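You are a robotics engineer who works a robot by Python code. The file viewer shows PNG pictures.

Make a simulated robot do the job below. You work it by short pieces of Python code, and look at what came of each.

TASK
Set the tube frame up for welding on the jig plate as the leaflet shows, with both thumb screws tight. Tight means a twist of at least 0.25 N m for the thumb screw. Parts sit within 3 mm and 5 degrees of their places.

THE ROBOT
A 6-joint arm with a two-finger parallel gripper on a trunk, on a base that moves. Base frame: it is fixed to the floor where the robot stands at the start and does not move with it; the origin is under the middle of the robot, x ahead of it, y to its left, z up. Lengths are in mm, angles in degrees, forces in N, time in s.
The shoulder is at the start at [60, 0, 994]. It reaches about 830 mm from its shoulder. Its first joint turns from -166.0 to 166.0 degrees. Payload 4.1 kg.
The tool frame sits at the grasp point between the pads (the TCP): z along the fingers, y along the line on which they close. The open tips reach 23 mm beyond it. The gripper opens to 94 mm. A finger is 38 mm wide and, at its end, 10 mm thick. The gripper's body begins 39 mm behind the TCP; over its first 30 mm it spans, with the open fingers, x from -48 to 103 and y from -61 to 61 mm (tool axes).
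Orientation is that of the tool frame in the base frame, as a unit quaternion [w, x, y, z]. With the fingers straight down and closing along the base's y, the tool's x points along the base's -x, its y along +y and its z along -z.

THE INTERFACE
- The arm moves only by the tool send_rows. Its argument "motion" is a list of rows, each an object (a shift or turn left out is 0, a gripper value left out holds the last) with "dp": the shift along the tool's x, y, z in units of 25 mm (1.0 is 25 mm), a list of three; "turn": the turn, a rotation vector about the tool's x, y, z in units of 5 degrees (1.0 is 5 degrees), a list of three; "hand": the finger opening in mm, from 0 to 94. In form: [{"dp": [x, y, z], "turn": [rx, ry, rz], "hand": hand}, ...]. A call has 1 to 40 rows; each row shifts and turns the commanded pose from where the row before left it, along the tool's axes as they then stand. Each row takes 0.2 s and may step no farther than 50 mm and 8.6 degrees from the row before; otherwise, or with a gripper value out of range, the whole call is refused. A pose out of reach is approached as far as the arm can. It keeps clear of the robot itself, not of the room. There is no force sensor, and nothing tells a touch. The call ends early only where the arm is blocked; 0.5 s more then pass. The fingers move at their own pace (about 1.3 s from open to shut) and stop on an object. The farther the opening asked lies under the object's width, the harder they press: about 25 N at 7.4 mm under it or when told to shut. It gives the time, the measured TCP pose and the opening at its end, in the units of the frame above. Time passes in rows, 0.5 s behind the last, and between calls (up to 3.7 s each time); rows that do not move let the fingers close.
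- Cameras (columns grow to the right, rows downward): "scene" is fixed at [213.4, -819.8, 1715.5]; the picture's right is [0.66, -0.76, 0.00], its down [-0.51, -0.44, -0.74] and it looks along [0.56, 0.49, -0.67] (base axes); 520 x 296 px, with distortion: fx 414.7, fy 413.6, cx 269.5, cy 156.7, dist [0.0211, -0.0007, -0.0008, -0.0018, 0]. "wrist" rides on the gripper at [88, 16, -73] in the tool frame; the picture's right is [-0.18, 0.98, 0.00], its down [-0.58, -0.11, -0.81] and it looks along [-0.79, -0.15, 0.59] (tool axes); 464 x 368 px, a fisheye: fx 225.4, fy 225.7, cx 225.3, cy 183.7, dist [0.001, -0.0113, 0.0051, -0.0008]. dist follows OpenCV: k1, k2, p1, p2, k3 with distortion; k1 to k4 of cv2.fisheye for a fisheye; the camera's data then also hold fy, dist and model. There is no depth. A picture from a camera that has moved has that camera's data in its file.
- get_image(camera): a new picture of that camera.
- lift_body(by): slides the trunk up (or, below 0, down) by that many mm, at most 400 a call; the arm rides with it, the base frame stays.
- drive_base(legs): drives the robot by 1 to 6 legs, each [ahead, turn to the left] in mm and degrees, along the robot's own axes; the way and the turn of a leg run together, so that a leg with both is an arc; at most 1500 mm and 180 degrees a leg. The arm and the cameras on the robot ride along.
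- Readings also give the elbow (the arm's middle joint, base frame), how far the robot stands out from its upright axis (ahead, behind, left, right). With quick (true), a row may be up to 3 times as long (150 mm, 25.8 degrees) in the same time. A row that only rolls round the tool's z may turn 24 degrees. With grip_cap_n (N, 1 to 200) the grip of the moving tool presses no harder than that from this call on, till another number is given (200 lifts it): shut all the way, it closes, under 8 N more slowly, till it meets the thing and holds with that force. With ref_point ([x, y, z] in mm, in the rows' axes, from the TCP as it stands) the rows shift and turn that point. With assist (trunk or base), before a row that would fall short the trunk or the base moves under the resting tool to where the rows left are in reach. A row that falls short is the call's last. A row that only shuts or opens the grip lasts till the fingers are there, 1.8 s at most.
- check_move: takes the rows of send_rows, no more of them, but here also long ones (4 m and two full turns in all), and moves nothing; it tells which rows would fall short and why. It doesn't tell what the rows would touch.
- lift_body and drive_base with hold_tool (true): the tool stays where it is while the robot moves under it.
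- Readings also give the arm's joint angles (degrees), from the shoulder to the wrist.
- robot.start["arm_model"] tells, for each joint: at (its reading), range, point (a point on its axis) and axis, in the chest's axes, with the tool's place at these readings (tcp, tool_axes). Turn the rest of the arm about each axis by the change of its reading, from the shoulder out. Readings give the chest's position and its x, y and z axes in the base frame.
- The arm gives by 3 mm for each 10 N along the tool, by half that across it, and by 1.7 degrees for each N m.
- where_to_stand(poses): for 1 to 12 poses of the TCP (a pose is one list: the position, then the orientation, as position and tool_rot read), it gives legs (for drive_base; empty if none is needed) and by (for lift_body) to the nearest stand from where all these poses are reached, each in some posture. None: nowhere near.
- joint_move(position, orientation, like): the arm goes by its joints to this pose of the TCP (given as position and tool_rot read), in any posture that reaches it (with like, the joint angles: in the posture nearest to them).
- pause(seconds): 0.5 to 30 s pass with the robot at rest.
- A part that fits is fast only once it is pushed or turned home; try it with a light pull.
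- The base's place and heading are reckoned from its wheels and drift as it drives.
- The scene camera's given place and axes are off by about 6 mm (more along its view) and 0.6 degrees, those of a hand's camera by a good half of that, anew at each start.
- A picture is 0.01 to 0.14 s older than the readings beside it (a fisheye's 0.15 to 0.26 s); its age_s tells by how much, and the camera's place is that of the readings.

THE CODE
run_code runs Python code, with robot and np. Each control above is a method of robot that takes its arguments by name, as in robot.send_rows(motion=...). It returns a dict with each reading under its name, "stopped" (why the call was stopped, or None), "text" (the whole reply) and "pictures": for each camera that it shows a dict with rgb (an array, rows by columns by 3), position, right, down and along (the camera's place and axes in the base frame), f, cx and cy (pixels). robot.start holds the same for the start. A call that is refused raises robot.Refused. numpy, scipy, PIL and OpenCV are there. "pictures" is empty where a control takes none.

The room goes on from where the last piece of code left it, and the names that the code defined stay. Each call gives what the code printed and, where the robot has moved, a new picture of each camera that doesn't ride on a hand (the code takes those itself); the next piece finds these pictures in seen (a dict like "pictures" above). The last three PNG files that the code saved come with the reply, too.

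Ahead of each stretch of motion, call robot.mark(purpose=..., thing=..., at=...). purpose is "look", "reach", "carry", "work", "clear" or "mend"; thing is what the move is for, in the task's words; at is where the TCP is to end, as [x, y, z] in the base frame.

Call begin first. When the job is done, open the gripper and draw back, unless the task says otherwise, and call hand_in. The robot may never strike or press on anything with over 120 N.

Request:
begin()

```text
The code runs in /workdir/runs/start0.
t: 0.0
position: [317.8, -267.4, 1159.2]
tool_rot: [0.0, 0.0, 1.0, 0.0]
grip_width: 93.8
joint angles: [45.8, -0.3, 0.0, 91.5, 0.0, 88.8, -45.8]
elbow: [84.8, -26.9, 1307.3]
trunk travel left (down, up): [-424.0, 166.0]
robot x, y, heading: [1.6, 2.2, -0.3]
stands out: [372.0, 256.0, 271.0, 328.0]
chest position: [0.4, 0.1, 994.4]
chest axes: [[1.0, 0.0, 0.0], [0.0, 1.0, 0.0], [0.0, 0.0, 1.0]]
at 0 s; pictures: scene
```

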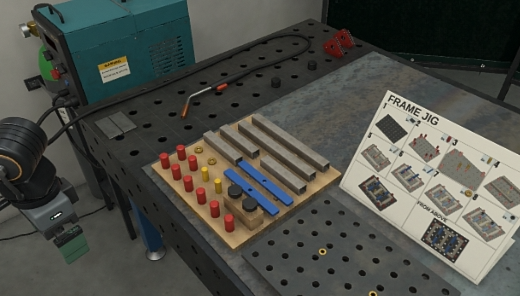

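```python
import cv2
from PIL import Image
print(robot.start.keys())
print(robot.start['arm_model'])
s=robot.start['pictures']['scene']
print({k:v for k,v in s.items() if k!='rgb'})
Image.fromarray(s['rgb']).resize((1560,888),Image.LANCZOS).save('s.png')
w=robot.get_image(camera='wrist')
print(w['text'])
w=w['pictures']['wrist']
print({k:v for k,v in w.items() if k!='rgb'})
Image.fromarray(w['rgb']).resize((464*3,368*3),Image.LANCZOS).save('w.png')
```

```text
dict_keys(['stopped', 'text', 't', 'position', 'tool_rot', 'grip_width', 'joint angles', 'elbow', 'trunk travel left (down, up)', 'robot x, y, heading', 'stands out', 'chest position', 'chest axes', 'pictures', 'arm_model'])
{'at': [45.84, -0.32, 0.0, 91.48, 0.0, 88.85, -45.84], 'range': [[-164.0, 164.0], [-84.0, 118.0], [0.0, 0.0], [2.0, 147.0], [-164.0, 164.0], [-115.0, 115.0], [-172.0, 172.0]], 'point': [[60.0, 0.0, -160.8], [60.0, 0.0, 0.1], [59.7, 0.4, 93.7], [84.0, -24.7, 312.4], [159.6, -102.6, 346.5], [319.2, -266.8, 341.8], [319.2, -266.8, 271.8]], 'axis': [[0.0, 0.0, -1.0], [0.7173, 0.6967, 0.0], [0.0, 0.0, 0.0], [0.7173, 0.6967, 0.0], [0.6966, -0.7172, -0.0203], [0.7173, 0.6967, -0.0001], [-0.0002, 0.0, -1.0]], 'slides': [False, False, False, False, False, False, False], 'tcp': [319.2, -266.8, 164.8], 'tool_axes': [[-1.0, 0.0, 0.0002], [0.0, 1.0, 0.0], [-0.0002, 0.0, -1.0]]}
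{'position': array([ 213.4, -819.8, 1715.5]), 'right': array([ 0.6551, -0.7556,  0.    ]), 'down': array([-0.5065, -0.4391, -0.7421]), 'along': array([ 0.5607,  0.4861, -0.6703]), 'f': 414.7, 'cx': 269.5, 'cy': 156.7, 'fy': 413.6, 'dist': array([ 0.0211, -0.0007, -0.0008, -0.0018,  0.    ]), 'model': 'radial', 'age_s': 0.033}
taken
{'position': array([ 231.8, -251.1, 1231.7]), 'right': array([ 1.837e-01,  9.830e-01, -3.000e-04]), 'down': array([ 0.5822, -0.1085,  0.8057]), 'along': array([ 0.7921, -0.1482, -0.5922]), 'f': 225.4, 'cx': 225.3, 'cy': 183.7, 'fy': 225.7, 'dist': array([ 0.001 , -0.0113,  0.0051, -0.0008]), 'model': 'fisheye', 'age_s': 0.178}
at 0 s; pictures: s.png, w.png
```

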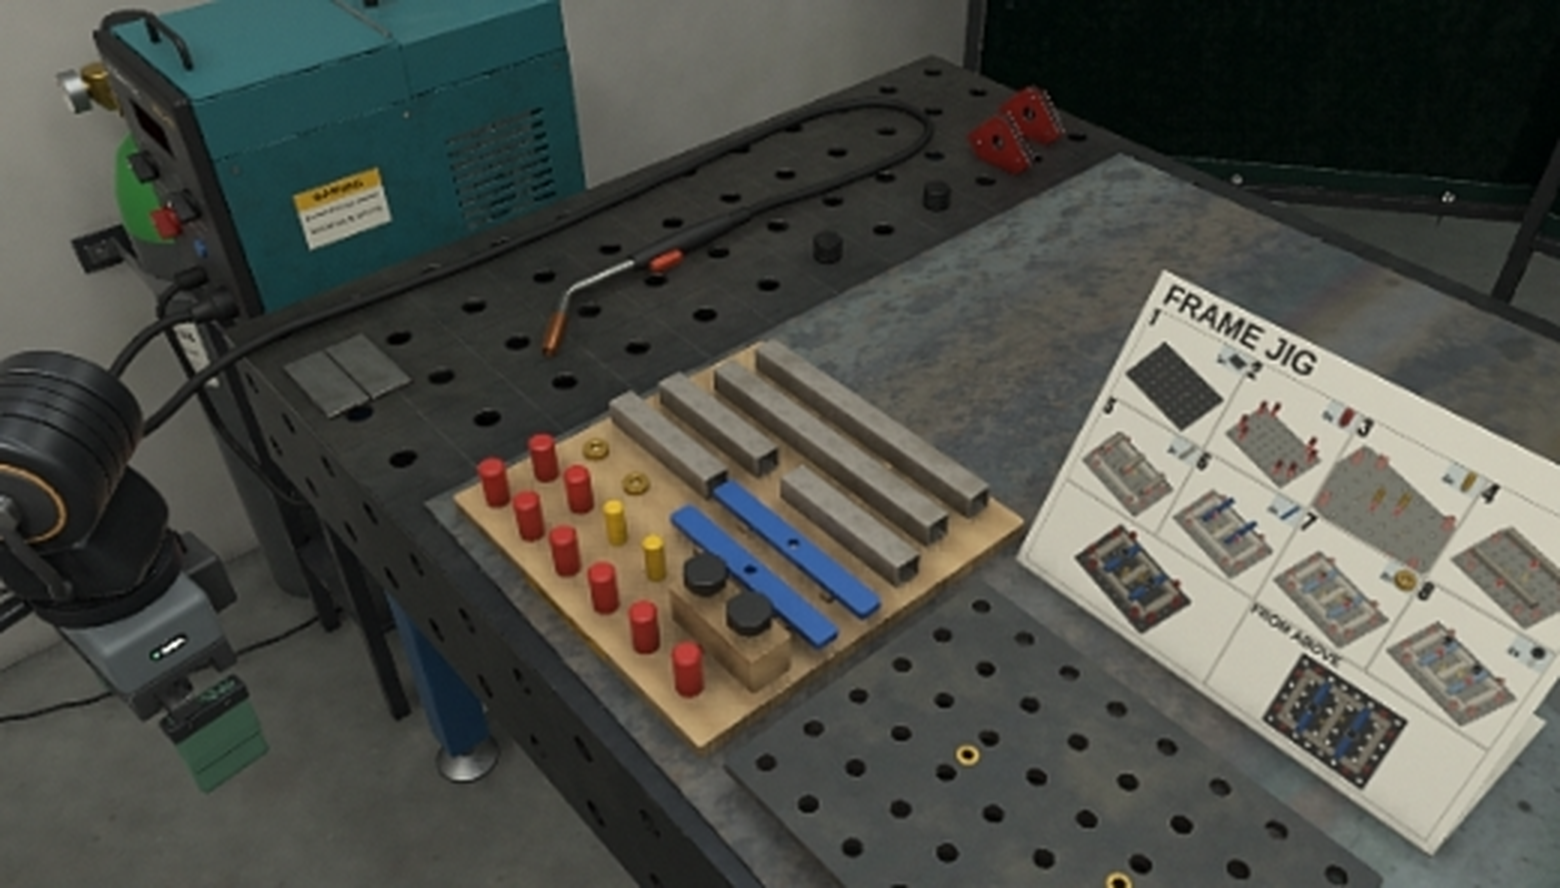

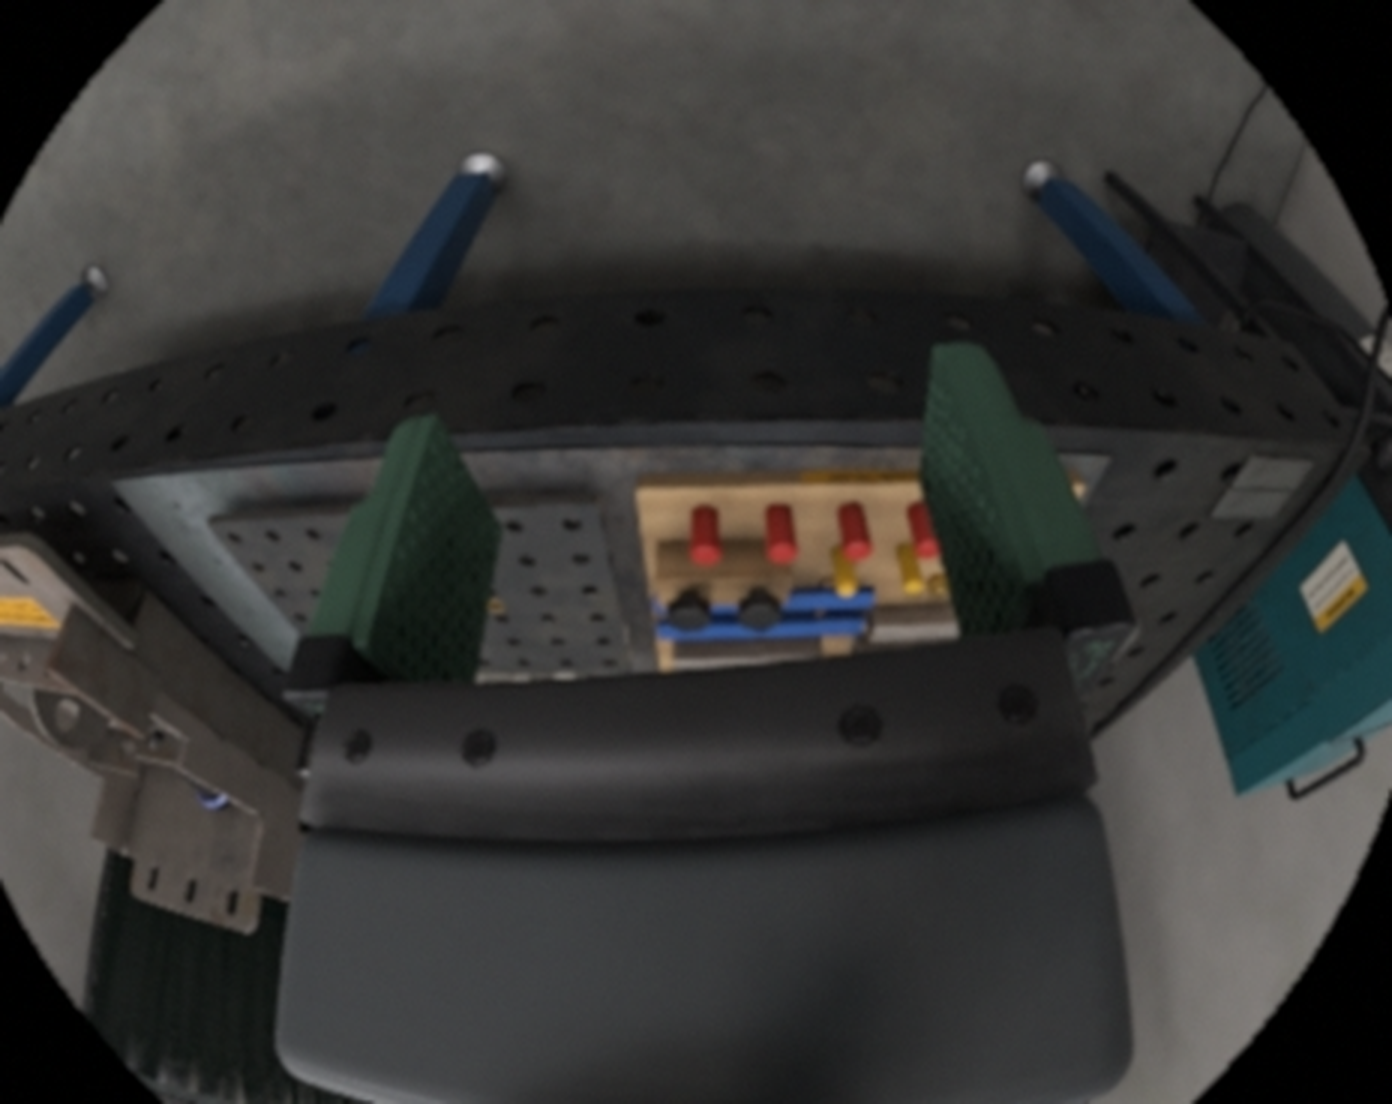

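```python
from scipy.spatial.transform import Rotation as Rot
from scipy.optimize import least_squares
np.set_printoptions(precision=2,suppress=True,linewidth=160)
def crop(img,x0,y0,x1,y1,k,name,grid=0):
    c=img[y0:y1,x0:x1]
    c=cv2.resize(c,None,fx=k,fy=k,interpolation=cv2.INTER_CUBIC)
    c=np.ascontiguousarray(c)
    if grid:
        for x in range((x0//grid+1)*grid,x1,grid):
            X=int((x-x0+0.5)*k); cv2.line(c,(X,0),(X,8),(0,255,0),1); cv2.putText(c,str(x),(X-12,20),0,0.4,(0,255,0),1)
        for y in range((y0//grid+1)*grid,y1,grid):
            Y=int((y-y0+0.5)*k); cv2.line(c,(0,Y),(8,Y),(0,255,0),1); cv2.putText(c,str(y),(10,Y+4),0,0.4,(0,255,0),1)
    Image.fromarray(c).save(name)
    return c
def ray(c,uv):
    uv=np.asarray(uv,float).reshape(-1,1,2)
    K=np.array([[c['f'],0,c['cx']],[0,c['fy'],c['cy']],[0,0,1.]])
    if c['model']=='fisheye':
        x=(uv[:,0,0]-c['cx'])/c['f']; y=(uv[:,0,1]-c['cy'])/c['fy']
        td=np.hypot(x,y); th=td.copy(); k=c['dist']
        for i in range(20):
            th=td/(1+k[0]*th**2+k[1]*th**4+k[2]*th**6+k[3]*th**8)
        sc=np.sin(th)/np.maximum(td,1e-9)
        d=np.stack([x*sc,y*sc,np.cos(th)],1)
    else:
        p=cv2.undistortPoints(uv,K,np.array(c['dist'],float)).reshape(-1,2)
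        d=np.c_[p,np.ones(len(p))]
    R=np.array([c['right'],c['down'],c['along']])
    d=d@R
    return d/np.linalg.norm(d,axis=1)[:,None]
def proj(c,P):
    P=np.asarray(P,float).reshape(-1,3)
    R=np.array([c['right'],c['down'],c['along']])
    q=(P-c['position'])@R.T
    if c['model']=='fisheye':
        r=np.hypot(q[:,0],q[:,1]); th=np.arctan2(r,q[:,2]); k=c['dist']
        td=th*(1+k[0]*th**2+k[1]*th**4+k[2]*th**6+k[3]*th**8)
        x=q[:,0]/np.maximum(r,1e-9)*td; y=q[:,1]/np.maximum(r,1e-9)*td
    else:
        x=q[:,0]/q[:,2]; y=q[:,1]/q[:,2]; k1,k2,p1,p2,k3=c['dist']; r2=x*x+y*y
        f=1+k1*r2+k2*r2**2+k3*r2**3
        x,y=x*f+2*p1*x*y+p2*(r2+2*x*x), y*f+p1*(r2+2*y*y)+2*p2*x*y
    return np.c_[c['f']*x+c['cx'],c['fy']*y+c['cy']]
def onz(c,uv,z):
    d=ray(c,uv); t=(z-c['position'][2])/d[:,2]
    return c['position']+d*t[:,None]
def tri(obs):
    A=np.zeros((3,3));b=np.zeros(3)
    for c,uv in obs:
        d=ray(c,uv)[0]; M=np.eye(3)-np.outer(d,d); A+=M; b+=M@c['position']
    P=np.linalg.solve(A,b)
    return P,[np.round(proj(c,P)[0]-np.array(uv),1) for c,uv in obs]
S0=s;W0=w
crop(s['rgb'],335,85,520,290,7,'a.png',10)
crop(s['rgb'],140,105,350,260,7,'b.png',10)
crop(w['rgb'],40,130,400,240,4,'c.png',20)
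```

```text
at 0 s; pictures: a.png, b.png, c.png
```

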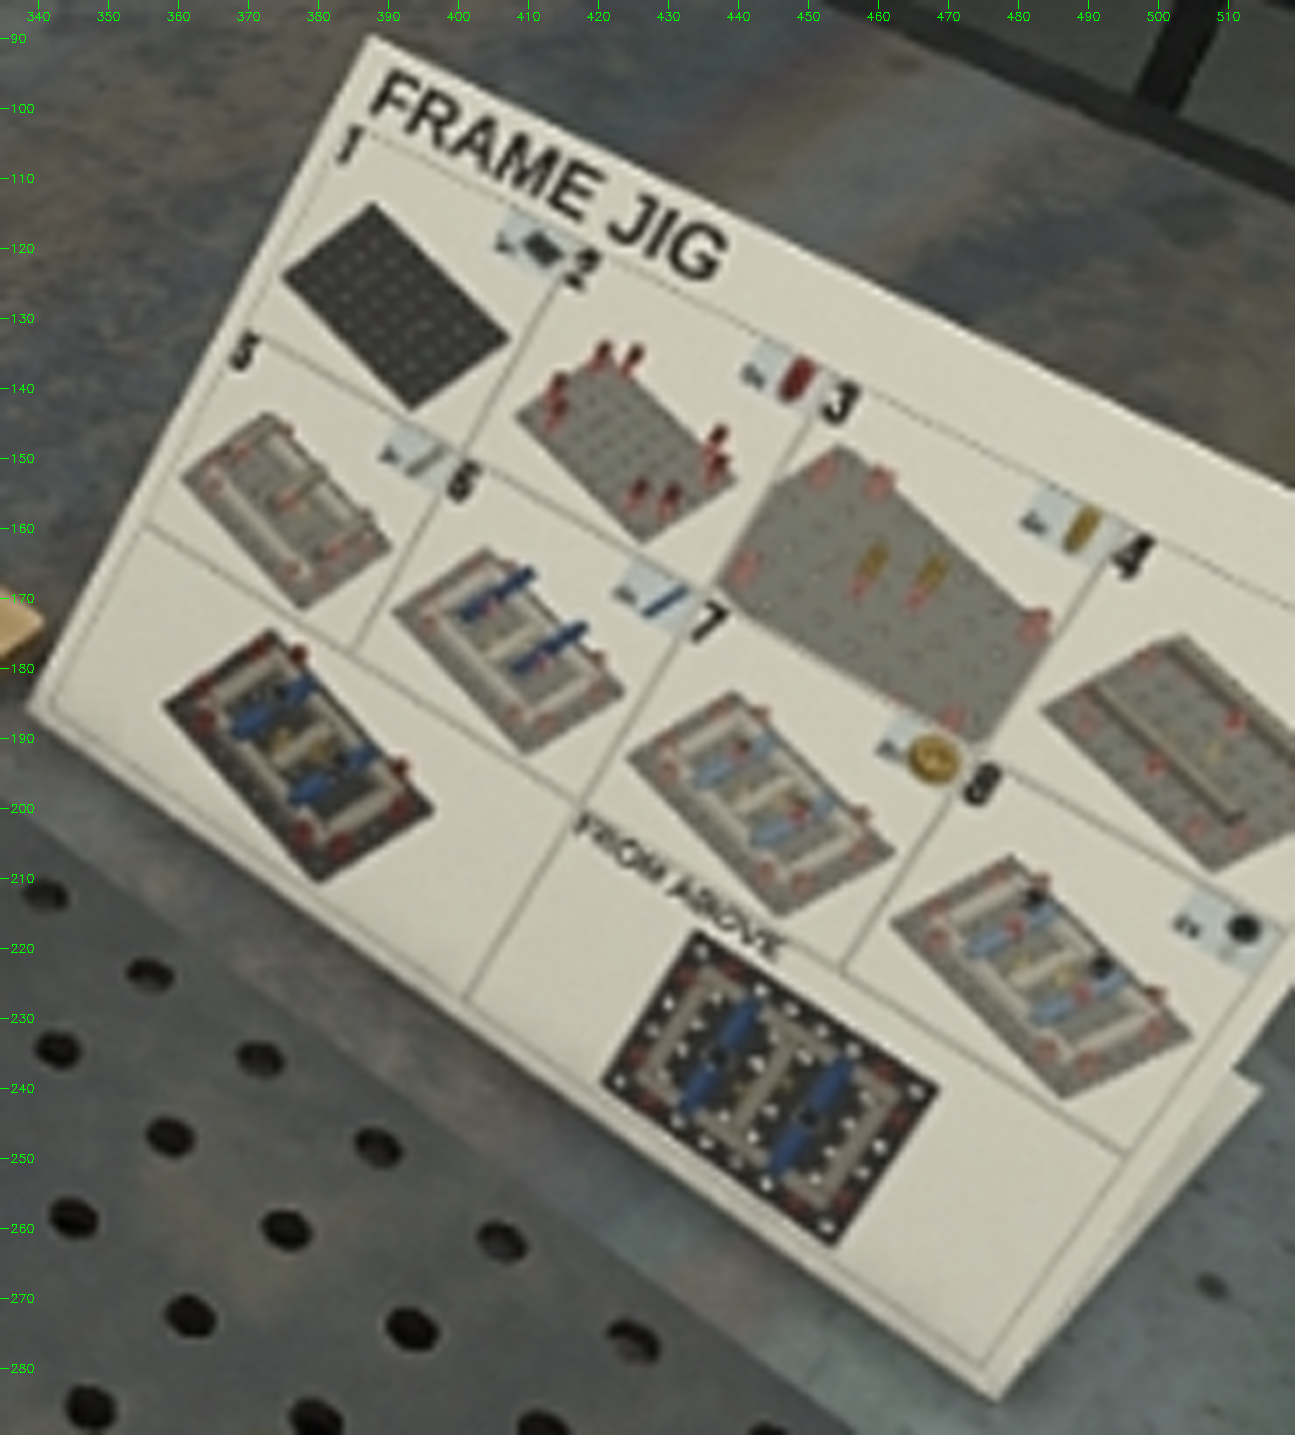

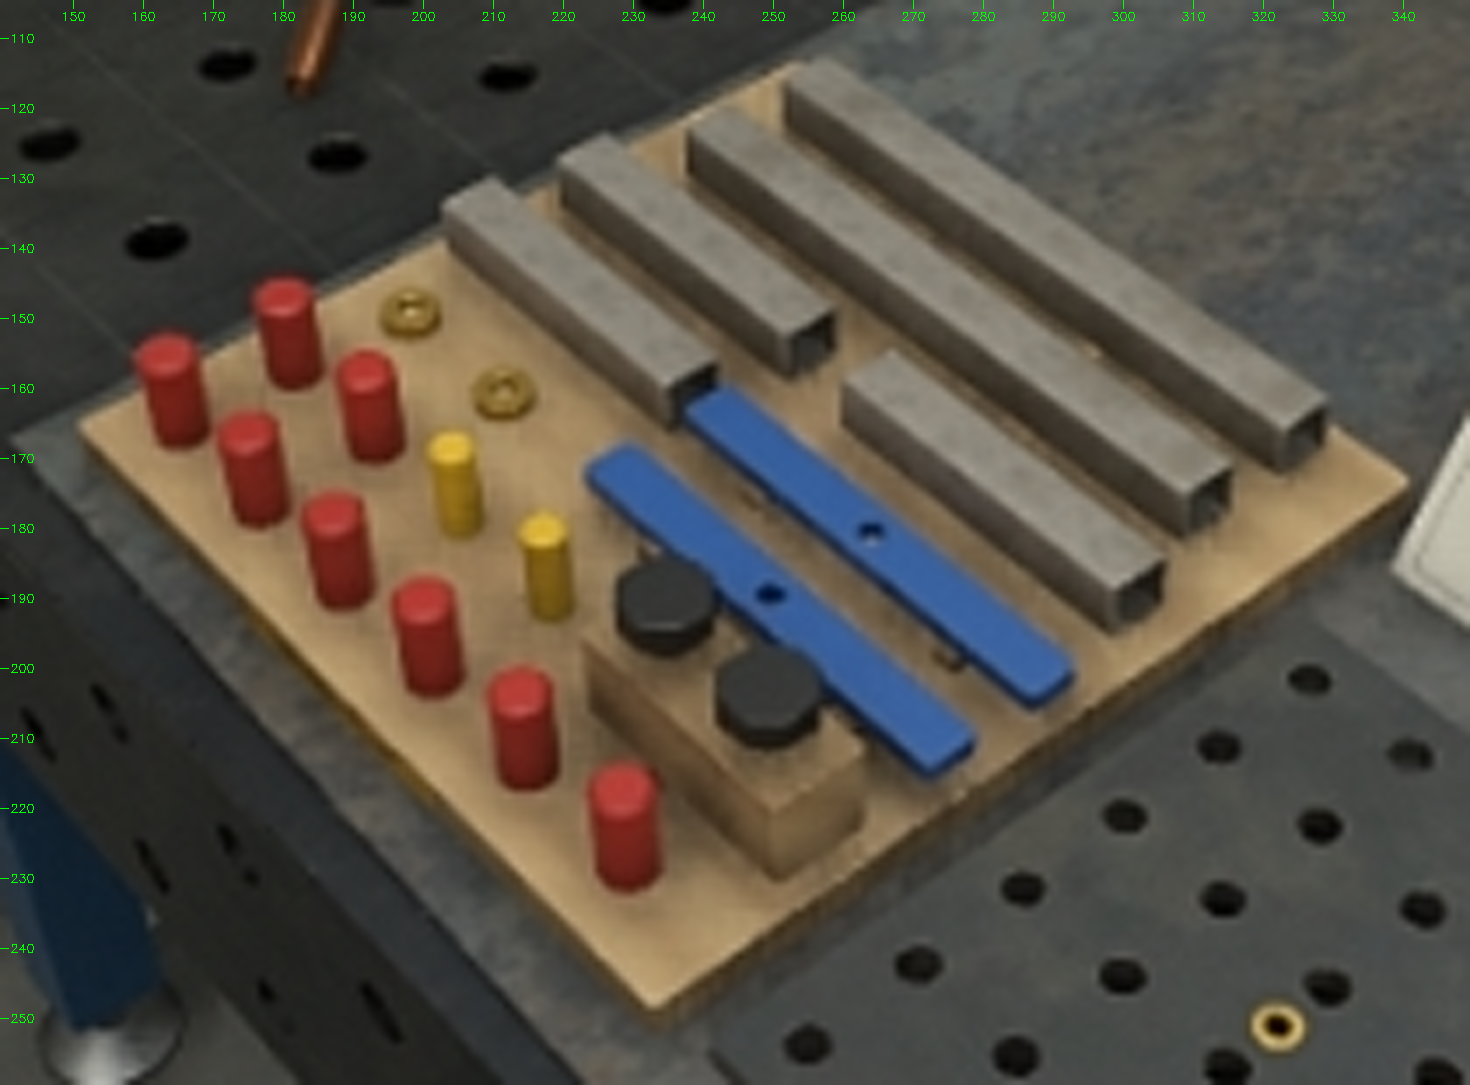

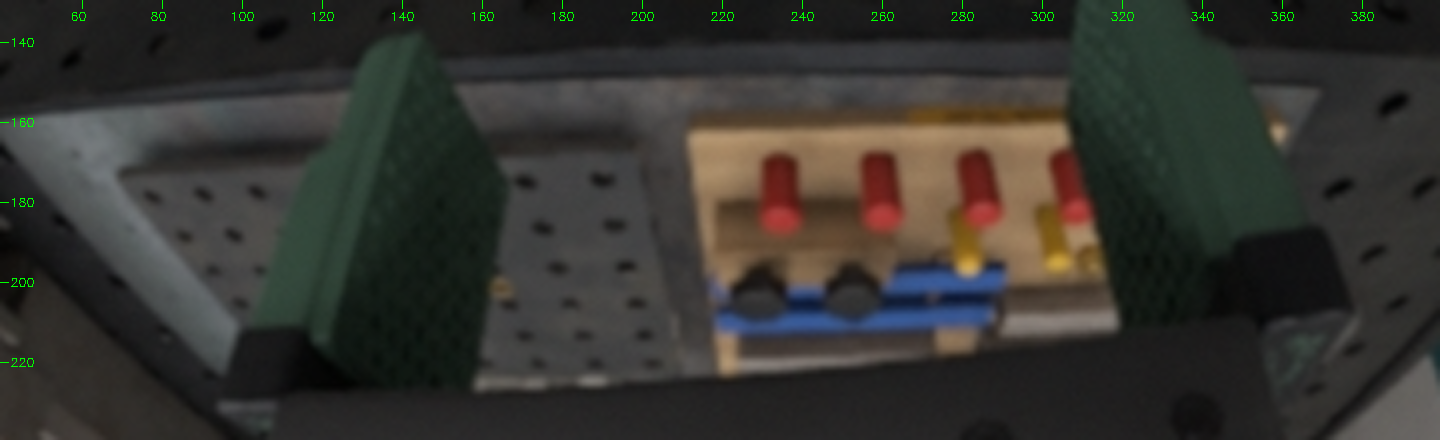

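```python
for a,b in [((228.3,217.3),(234.6,184)),((213.8,203.2),(260,183.5)),((200.2,190.2),(285.5,182.5)),((255,253.8),(190,174.3)),((270.8,242.3),(193.3,185.7)),((285.8,231.5),(196,196)),((233,248),(212,162)),((322,251),(164.5,201.5)),((249,202.5),(229.3,204.5)),((234.5,189.5),(252.8,204))]:
    print(tri([(S0,a),(W0,b)]))
def acc(n=12):
    return np.mean([robot.get_image(camera='scene')['pictures']['scene']['rgb'].astype(float) for i in range(n)],0)
A=acc(8)
print(np.abs(A-s['rgb']).mean())
src=np.float32([[387.5,89.3],[477,284.5],[338.3,186],[462.5,221.3]])
# rectify leaflet via from-above plate corners
src=np.float32([[434,217],[468.8,240],[453.7,263],[420,239]])
dst=np.float32([[100,100],[1300,100],[1300,1000],[100,1000]])
H=cv2.getPerspectiveTransform(src,dst)
Image.fromarray(cv2.warpPerspective(A.clip(0,255).astype(np.uint8),H,(1400,1100),flags=cv2.INTER_CUBIC)).save('a.png')
```

```text
(array([ 646.84, -309.41,  921.06]), [array([-0.1, -1.6]), array([-1.1, -1.3])])
(array([ 653.4 , -250.73,  923.42]), [array([-0.1, -1.3]), array([-1. , -1.1])])
(array([ 661.11, -190.71,  923.31]), [array([-0.2, -1.2]), array([-0.9, -1. ])])
(array([ 628.21, -415.48,  889.76]), [array([ 0.2, -2.3]), array([-1.3, -1.7])])
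(array([ 677.53, -421.93,  888.61]), [array([ 0.1, -1.9]), array([-1.1, -1.4])])
(array([ 726.18, -428.96,  888.71]), [array([ 0. , -1.7]), array([-0.9, -1.2])])
(array([ 612.23, -356.91,  874.8 ]), [array([ 0.2, -1.9]), array([-1.1, -1.5])])
(array([ 738.28, -530.73,  888.66]), [array([ 0.1, -1.9]), array([-0.9, -1.2])])
(array([ 700.1 , -330.33,  943.73]), [array([-0.1, -1. ]), array([-0.7, -0.8])])
(array([ 707.29, -272.91,  944.83]), [array([-0.1, -0.9]), array([-0.6, -0.7])])
0.6693336365211365
at 0 s; pictures: a.png
```

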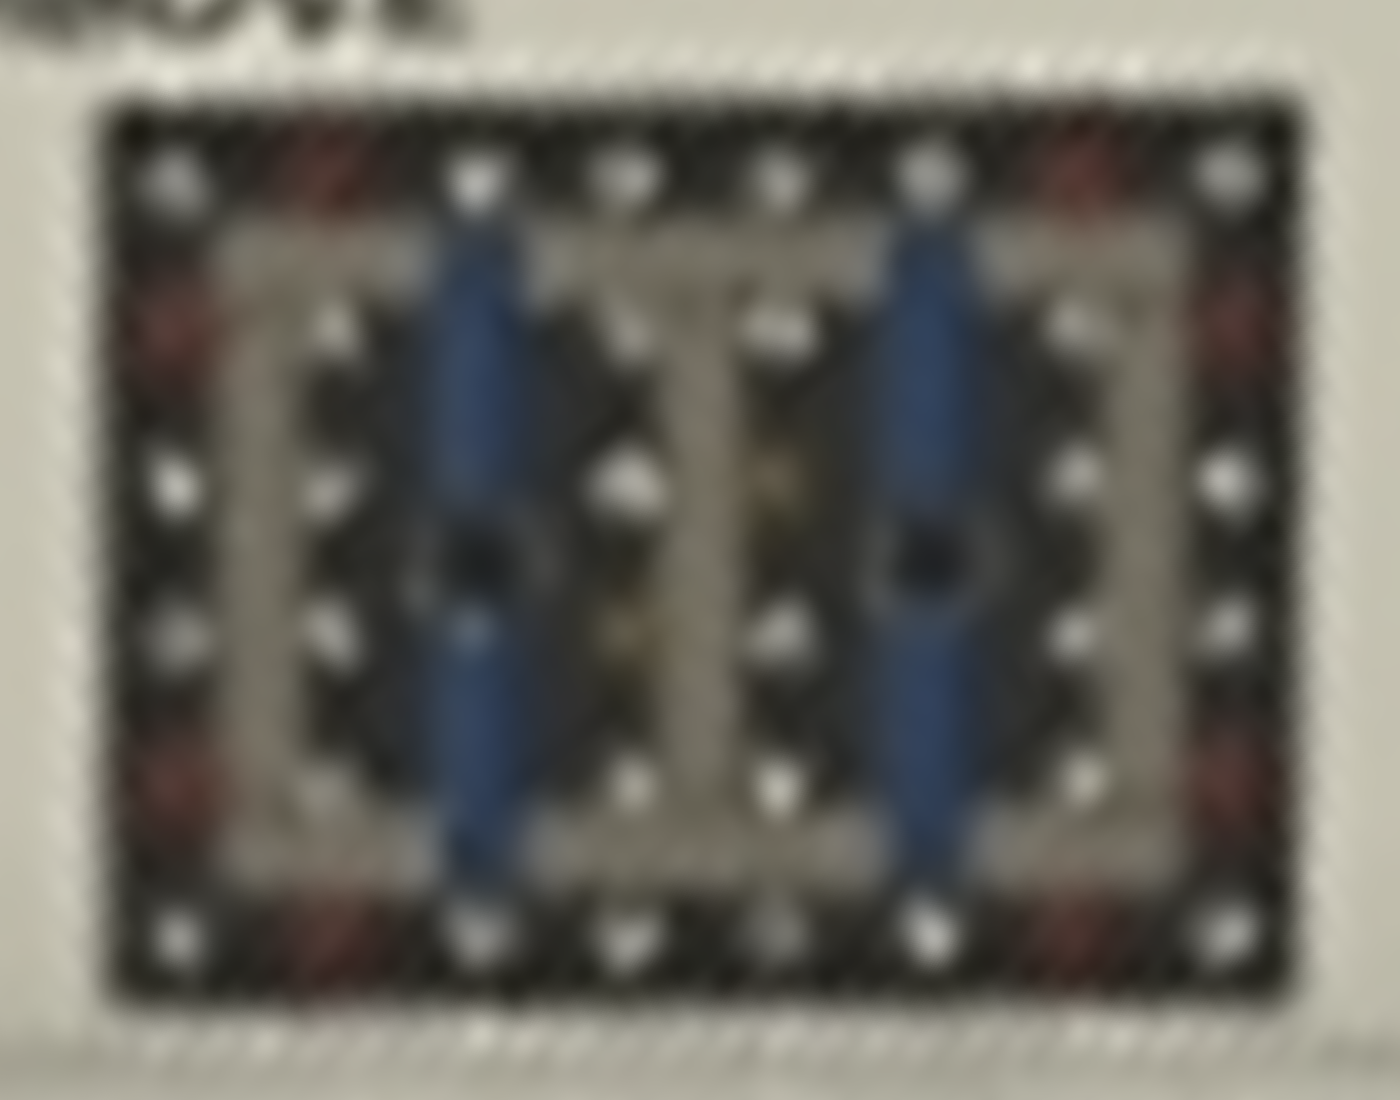

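```python
def ortho(c,z,x0,x1,y0,y1,res=1.0,img=None,name=None,grid=50):
    # picture: up = +x, left = +y
    xs=np.arange(x1,x0,-res); ys=np.arange(y1,y0,-res)
    X,Y=np.meshgrid(xs,ys,indexing='ij')
    uv=proj(c,np.c_[X.ravel(),Y.ravel(),np.full(X.size,z)]).astype(np.float32)
    im=cv2.remap(c['rgb'] if img is None else img,uv[:,0].reshape(X.shape),uv[:,1].reshape(X.shape),cv2.INTER_CUBIC)
    im=np.ascontiguousarray(im.clip(0,255).astype(np.uint8))
    if name:
        for x in np.arange(np.ceil(x0/grid)*grid,x1,grid):
            r=int((x1-x)/res); cv2.line(im,(0,r),(12,r),(0,255,0),1); cv2.putText(im,str(int(x)),(14,r+4),0,0.4,(0,255,0),1)
        for y in np.arange(np.ceil(y0/grid)*grid,y1,grid):
            r=int((y1-y)/res); cv2.line(im,(r,0),(r,12),(0,255,0),1); cv2.putText(im,str(int(y)),(r-14,24),0,0.4,(0,255,0),1)
        Image.fromarray(im).save(name)
    return im
ortho(S0,885,500,1100,-850,150,0.7,img=A,name='a.png');
ortho(W0,875,450,1000,-950,150,0.8,name='b.png');
# rectify whole leaflet
src=np.float32([[387.5,89.3],[338.3,186],[477,284.5]])
pts=np.float32([[434,217],[468.8,240],[453.7,263],[420,239],[387.5,89.3],[338.3,186],[477,284.5]])
# frame corners: cell grid
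src=np.float32([[387.2,103.5],[341.7,185.7],[474.8,280],[518,217.5]])
dst=np.float32([[30,130],[30,1060],[1470,1060],[1470,440]])
H=cv2.getPerspectiveTransform(src,dst)
Image.fromarray(cv2.warpPerspective(A.clip(0,255).astype(np.uint8),H,(1500,1100),flags=cv2.INTER_CUBIC)).save('c.png')
```

```text
at 0 s; pictures: a.png, b.png, c.png
```

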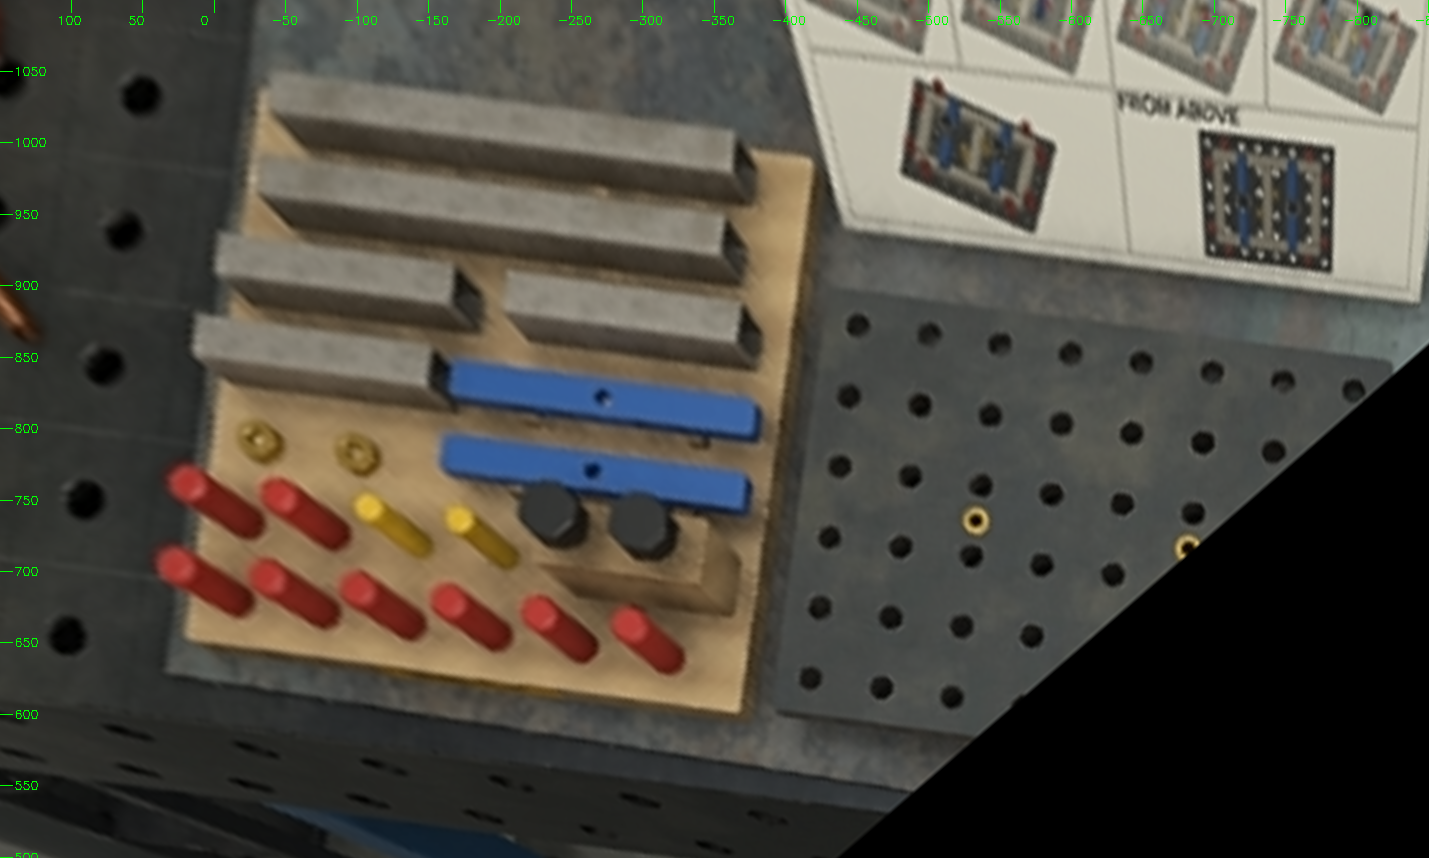

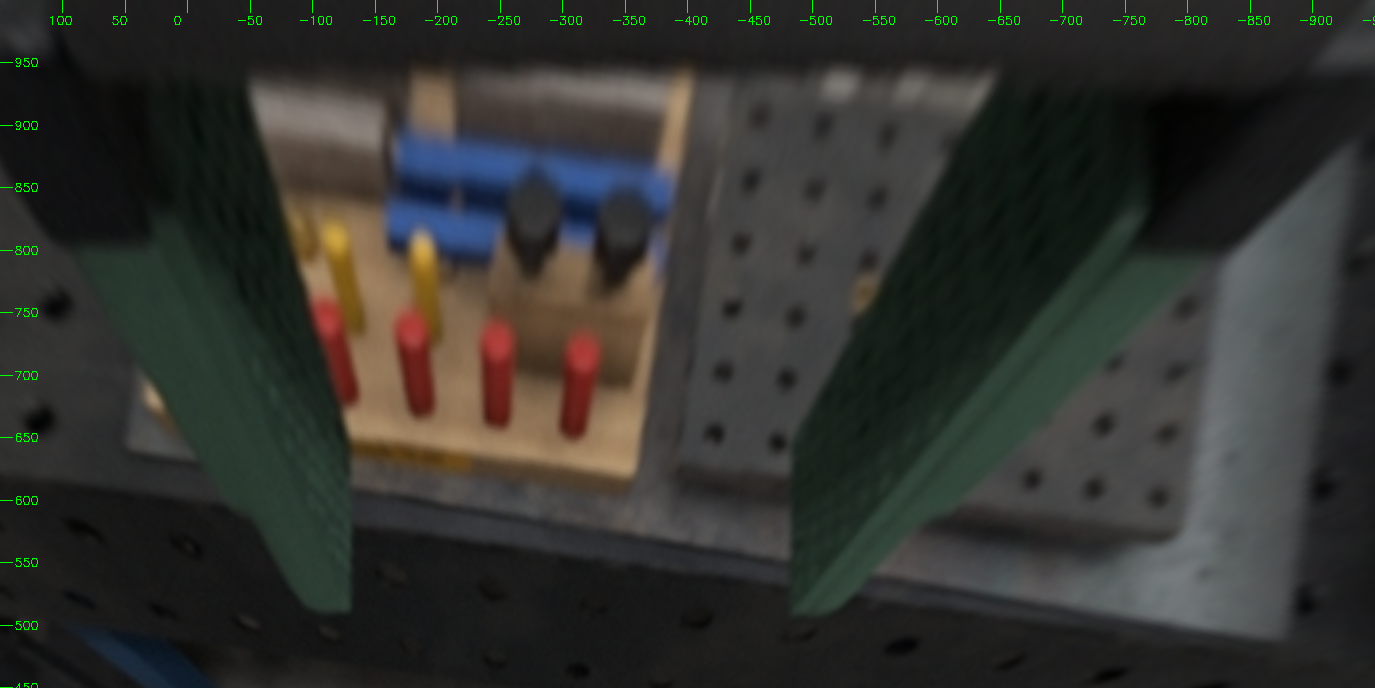

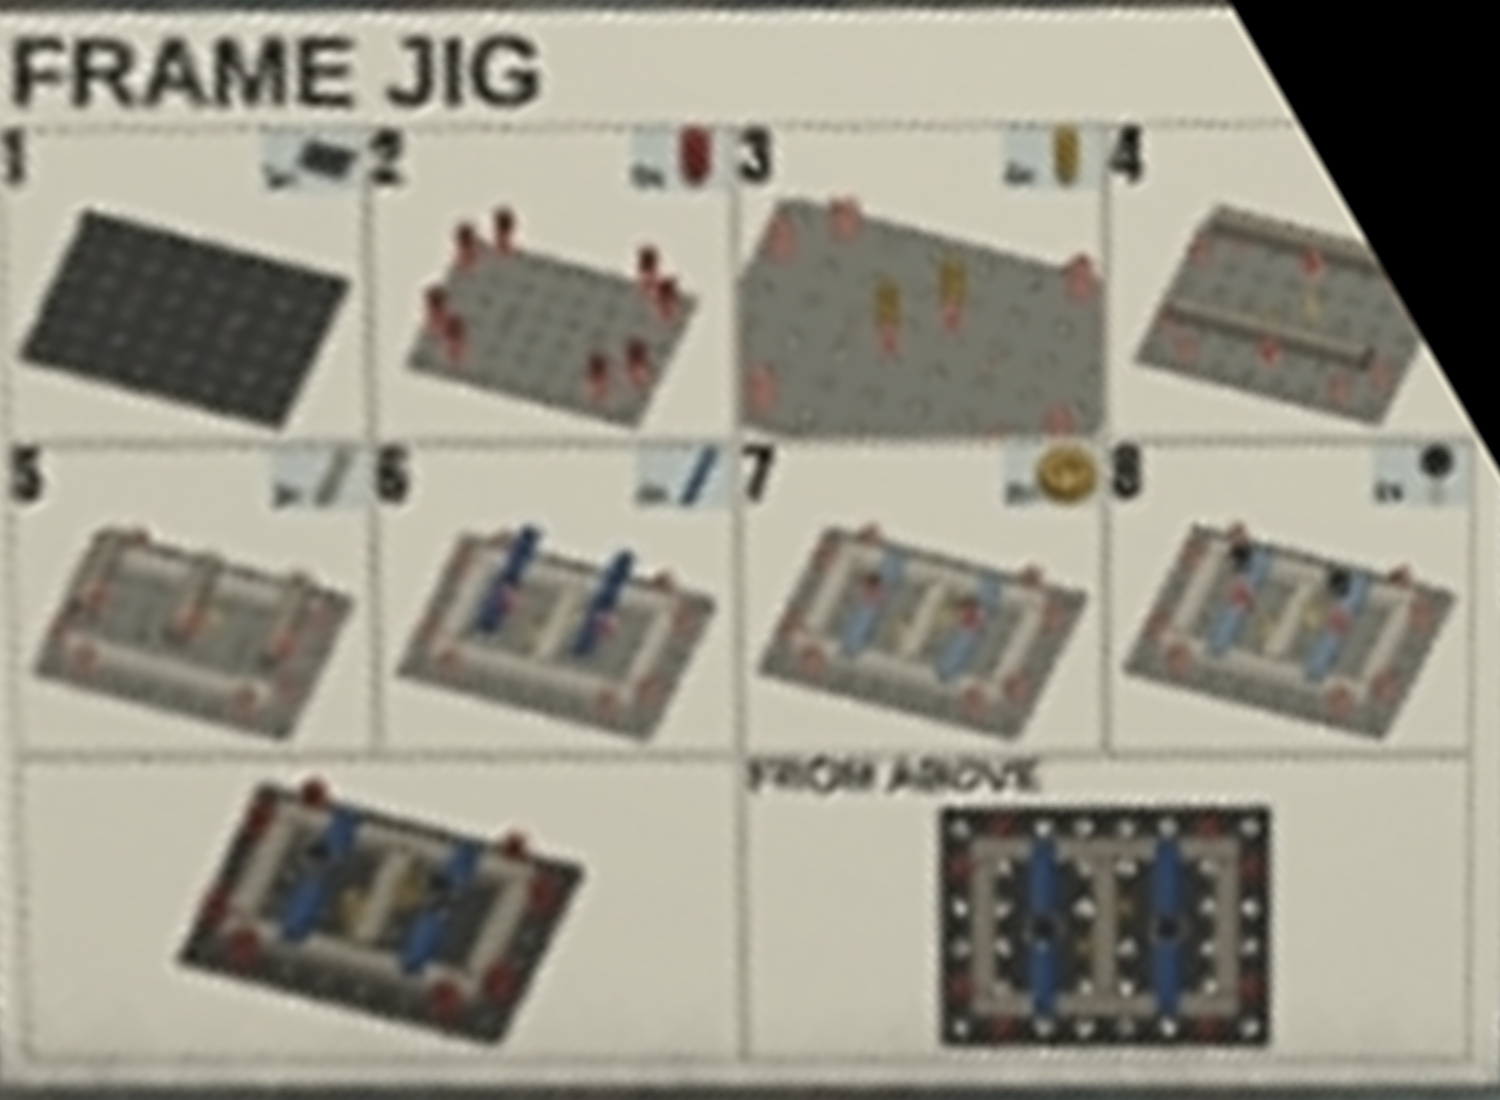

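```python
print(onz(W0,[(160.5,55),(346,58),(31,92)],10))
print(onz(S0,[(155.5,253)],10))
# plate holes in the scene
def blobs(c,pred,img=None,r=4.5,dark=True):
    g=cv2.cvtColor((c['rgb'] if img is None else img).astype(np.float32),cv2.COLOR_RGB2GRAY)
    out=[]
    for p in pred:
        p=np.array(p,float)
        for it in range(4):
            x0,y0=int(round(p[0])),int(round(p[1])); R=int(r+3)
            if x0-R<0 or y0-R<0 or x0+R>=g.shape[1] or y0+R>=g.shape[0]: p=np.array([np.nan,np.nan]);break
            w_=g[y0-R:y0+R+1,x0-R:x0+R+1]; yy,xx=np.mgrid[y0-R:y0+R+1,x0-R:x0+R+1]
            d=np.hypot(xx-p[0],yy-p[1]); bg=np.median(w_[(d>r)&(d<r+2.5)])
            m=np.clip((bg-w_)/bg-0.1,0,0.35)*(d<=r+0.5)
            if m.sum()<0.3: p=np.array([np.nan,np.nan]);break
            p=np.array([(m*xx).sum(),(m*yy).sum()])/m.sum()
        out.append(p)
    return np.array(out)
IJ=np.array([(i,j) for i in range(6) for j in range(8)])
def gridpts(p,ij=IJ):
    a=np.radians(p[3]); u=np.array([np.cos(a),np.sin(a),0]); v=np.array([np.sin(a),-np.cos(a),0])
    ij=np.asarray(ij,float).reshape(-1,2)
    return np.array(p[:3])+50*ij[:,:1]*u+50*ij[:,1:]*v
p0=[625,-417,885,-7.6]
uv=blobs(S0,proj(S0,gridpts(p0)),A)
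ok=~np.isnan(uv[:,0])
r=least_squares(lambda p:(proj(S0,gridpts(p))-uv)[ok].ravel(),p0,loss='soft_l1',f_scale=0.3)
print(r.x,ok.sum(),np.std(r.fun))
PL0=r.x; Suv=uv
def touv(P,p):
    a=np.radians(p[3]); u=np.array([np.cos(a),np.sin(a),0]); v=np.array([np.sin(a),-np.cos(a),0])
    d=np.asarray(P,float).reshape(-1,3)-np.array(p[:3]); return np.c_[d@u,d@v,d[:,2]]
print(touv(onz(W0,[(160.5,55),(346,58),(31,92)],10),PL0))
for z in (860,865,870): print(z,touv(onz(S0,[(140,186),(236,296),(81,125)],z),PL0), touv(onz(W0,[(200,141),(380,143),(100,149)],z),PL0))
crop(S0['rgb'],60,100,280,296,6,'a.png',10);
crop(W0['rgb'],0,0,464,200,3,'b.png',20);
```

```text
[[  604.8   -690.34    10.  ]
 [  764.43   375.15    10.  ]
 [  461.08 -1774.37    10.  ]]
[[747.3  376.47  10.  ]]
[ 625.33 -417.27  884.71   -7.62] 31 0.10061580051175094
[[  15.88  273.39 -874.71]
 [  32.73 -803.87 -874.71]
 [  17.27 1366.9  -874.71]]
860 [[ -86.58 -406.44  -24.71]
 [ -92.74   43.87  -24.71]
 [ -94.81 -791.12  -24.71]] [[ -71.23  -37.9   -24.71]
 [ -64.77 -497.63  -24.71]
 [ -71.98  224.41  -24.71]]
865 [[ -88.15 -401.42  -19.71]
 [ -94.27   46.27  -19.71]
 [ -96.33 -783.84  -19.71]] [[ -75.81  -38.9   -19.71]
 [ -69.44 -492.44  -19.71]
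 [ -76.55  219.87  -19.71]]
870 [[ -89.72 -396.39  -14.71]
 [ -95.8    48.66  -14.71]
 [ -97.85 -776.57  -14.71]] [[ -80.4   -39.91  -14.71]
 [ -74.11 -487.26  -14.71]
 [ -81.13  215.34  -14.71]]
at 0 s; pictures: a.png, b.png
```

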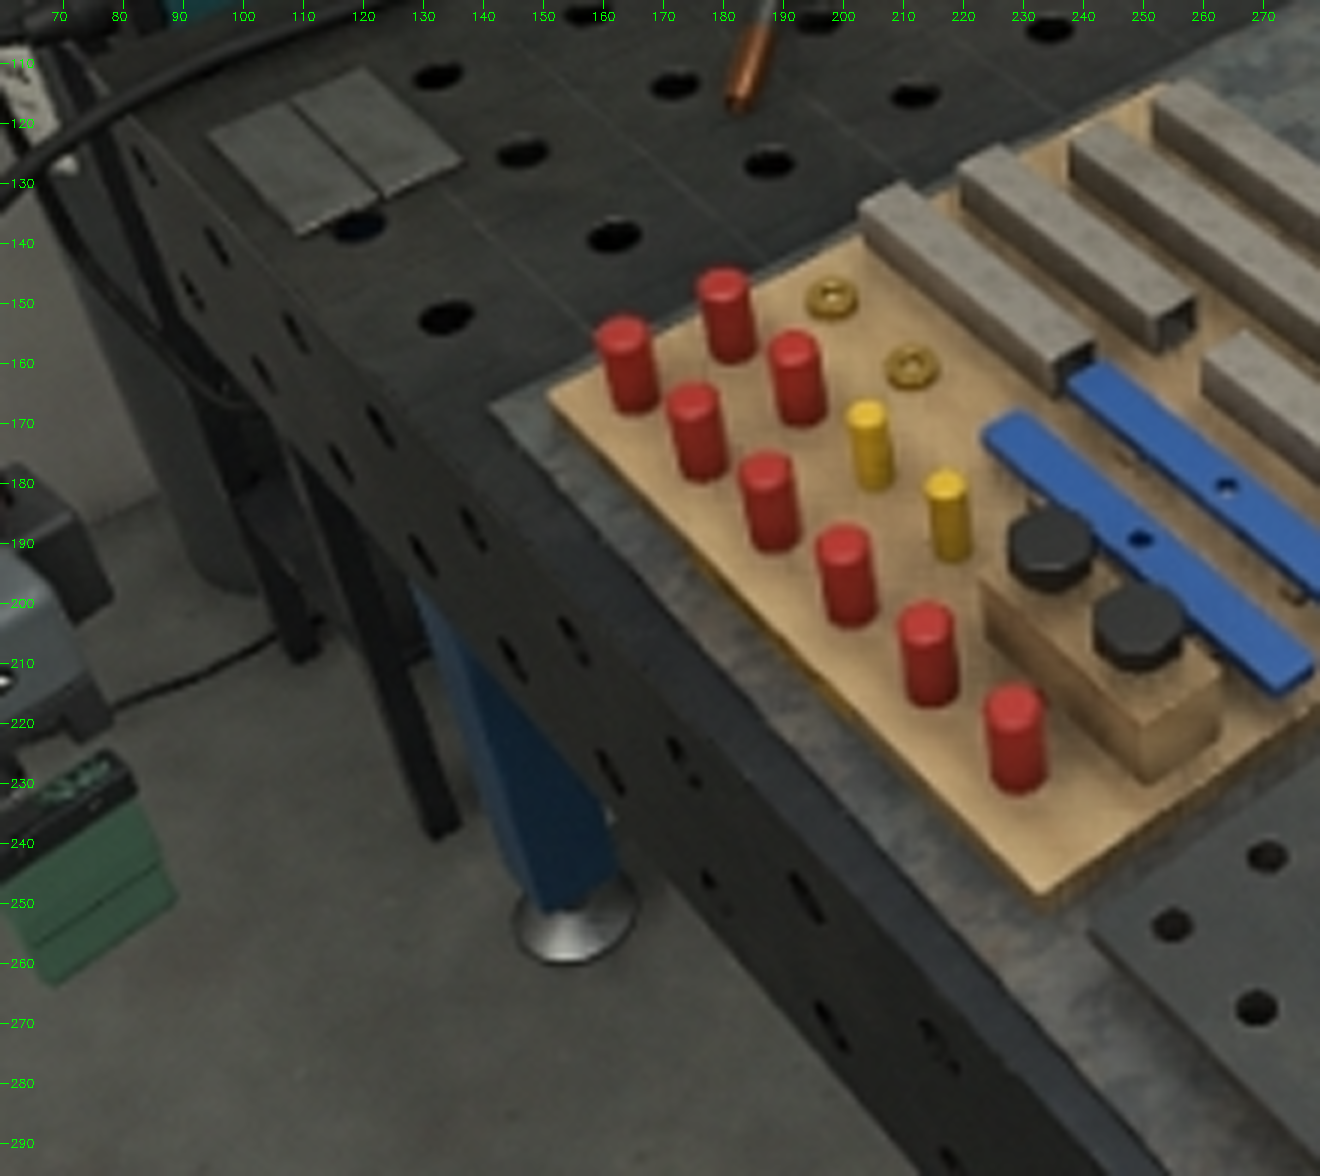

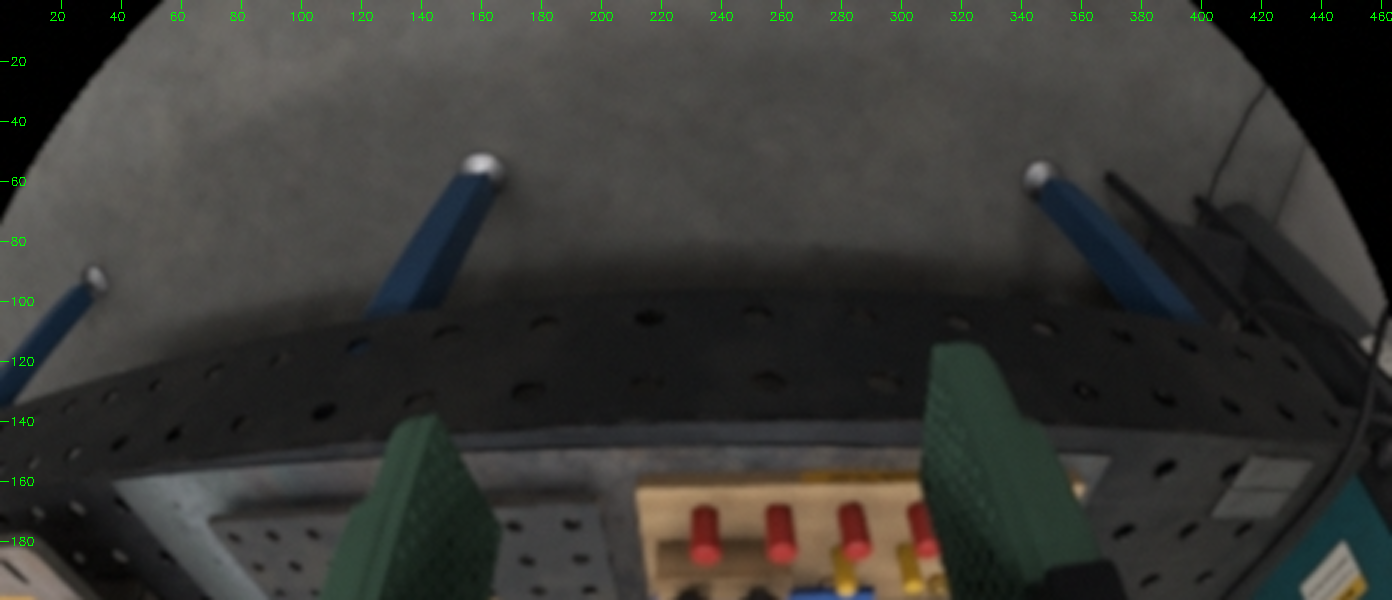

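```python
def fromuv(u,v,h,p):
    a=np.radians(p[3]); return np.array(p[:3])+u*np.array([np.cos(a),np.sin(a),0])+v*np.array([np.sin(a),-np.cos(a),0])+np.array([0,0,h])
R0=Rot.from_quat([0,1,0,0])
def Ryaw(a): return Rot.from_euler('z',a,degrees=True)*R0
def q_of(R): x,y,z,w=R.as_quat(); return [w,x,y,z]
def R_of(q): return Rot.from_quat([q[1],q[2],q[3],q[0]])
poses=[]
for u,v,h,y in [(-8,-105,25,0),(-8,-165,25,0),(55,-408,25,0),(339,-244,25,90),(339,-244,100,90),(250,300,25,0),(250,300,100,0),(200,350,100,0),(0,50,25,0),(25,175,25,90),(125,250,150,0)]:
    poses.append([float(x) for x in list(fromuv(u,v,h,PL0))+q_of(Ryaw(PL0[3]+y))])
print(robot.where_to_stand(poses=poses)['text'])
cur=np.array(robot.start['position'])
for P in [(260,0,915),(220,0,915),(300,0,915),(300,0,800),(340,0,800),(300,0,700),(360,0,700),(400,0,600),(420,0,500),(680,0,915),(700,0,915)]:
    d=R0.inv().apply(np.array(P)-cur)/25
    d0=R0.inv().apply(np.array([450,0,1100])-cur)/25
    try: print(P,robot.check_move(motion=[{'dp':list(d0)},{'dp':list(d-d0)}])['text'])
    except Exception as e: print(P,e)
```

```text
legs: None
by: None
(260, 0, 915) would fall short: row 2 (row 2: joint 3 at its end (1 is at the shoulder); short by 34.0 mm and 0.0 degrees; the last pose is in reach with the trunk moved by -350.0 mm; with assist the robot looks for a place from which the rows are in reach)
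(220, 0, 915) would fall short: row 2 (row 2: joint 3 at its end (1 is at the shoulder); short by 68.0 mm and 0.0 degrees; no clear posture reaches the last pose from here; it does with the base -100.0 mm ahead and 0.0 to the left; it does with the tool turned by [0.0, 30.0, 0.0] degrees about the base axes; with assist the robot looks for a place from which the rows are in reach)
(300, 0, 915) every row is in reach
(300, 0, 800) would fall short: row 2 (row 2: joint 3 at its end (1 is at the shoulder); short by 32.0 mm and 0.0 degrees; the last pose is in reach with the trunk moved by -100.0 mm; with assist the robot looks for a place from which the rows are in reach)
(340, 0, 800) every row is in reach
(300, 0, 700) every row is in reach
(360, 0, 700) every row is in reach
(400, 0, 600) every row is in reach
(420, 0, 500) every row is in reach
(680, 0, 915) every row is in reach
(700, 0, 915) every row is in reach
at 0 s; pictures: scene
```

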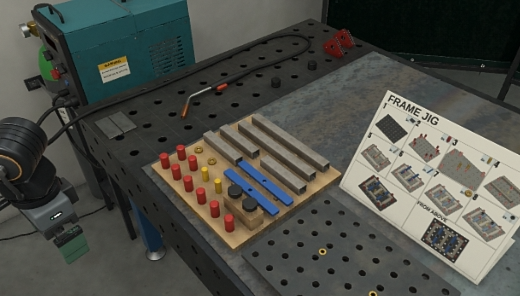

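```python
AM=robot.start['arm_model']
def fk(q):
    R=Rot.identity(); t=np.zeros(3)
    for k in range(7):
        ax=np.array(AM['axis'][k]); 
        if np.linalg.norm(ax)<0.5: continue
        ax=ax/np.linalg.norm(ax); p=np.array(AM['point'][k]); r=Rot.from_rotvec(ax*np.radians(q[k]-AM['at'][k]))
        t=t+R.apply(p-r.apply(p)); R=R*r
    return R.apply(AM['tcp'])+t, R*Rot.from_matrix(np.array(AM['tool_axes']).T), 
for e in (2,10,20,30,40,60,140,147):
    q=[0,0,0,e,0,0,0]; p,R=fk(q); wv=p-R.apply([0,0,177])-np.array([60,0,0]); print(e,np.linalg.norm(wv))
for P in [(280,0,650),(260,0,650),(240,0,650),(220,0,650),(200,0,600),(240,0,550),(280,0,500),(320,0,450),(360,0,400),(380,0,330),(300,0,350),(340,0,300),(400,0,290)]:
    d=R0.inv().apply(np.array(P)-cur)/25
    d0=R0.inv().apply(np.array([450,0,1100])-cur)/25
    d1=R0.inv().apply(np.array([450,0,P[2]])-cur)/25
    try: print(P,robot.check_move(motion=[{'dp':list(d0)},{'dp':list(d1-d0)},{'dp':list(d-d1)}])['text'][:200])
    except Exception as e: print(P,e)
```

```text
2 650.241270851572
10 652.9228286920619
20 651.8077961071034
30 645.7391779721779
40 634.7633622651975
60 598.4627380165522
140 290.9927690784824
147 254.9039191590092
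(280, 0, 650) would fall short: row 3 (row 3: the arm would meet the robot's body; short by 7.0 mm and 0.0 degrees; the last pose is in reach with the trunk moved by 50.0 mm; with assist the robot looks for a place
(260, 0, 650) would fall short: row 3 (row 3: the arm would meet the robot's body; short by 28.0 mm and 0.0 degrees; the last pose is in reach with the trunk moved by 50.0 mm; with assist the robot looks for a plac
(240, 0, 650) would fall short: row 3 (row 3: the arm would meet the robot's body; short by 46.0 mm and 0.0 degrees; the last pose is in reach with the trunk moved by 50.0 mm; with assist the robot looks for a plac
(220, 0, 650) would fall short: row 3 (row 3: the arm would meet the robot's body; short by 67.0 mm and 0.0 degrees; the last pose is in reach with the trunk moved by 50.0 mm; with assist the robot looks for a plac
(200, 0, 600) would fall short: row 3 (row 3: the arm would meet the robot's body; short by 20.0 mm and 0.0 degrees; the last pose is in reach with the trunk moved by 100.0 mm; with assist the robot looks for a pla
(240, 0, 550) every row is in reach
(280, 0, 500) every row is in reach
(320, 0, 450) every row is in reach
(360, 0, 400) every row is in reach
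(380, 0, 330) every row is in reach
(300, 0, 350) every row is in reach
(340, 0, 300) would fall short: row 2, 3 (row 2: joint 2 at its end (1 is at the shoulder); short by 25.0 mm and 0.0 degrees; another posture of the arm reaches the last pose; with assist the robot looks for a plac
(400, 0, 290) would fall short: row 2, 3 (row 2: joint 2 at its end (1 is at the shoulder); short by 35.0 mm and 0.0 degrees; the last pose is in reach with the trunk moved by -50.0 mm; with assist the robot looks
at 0 s; pictures: scene
```

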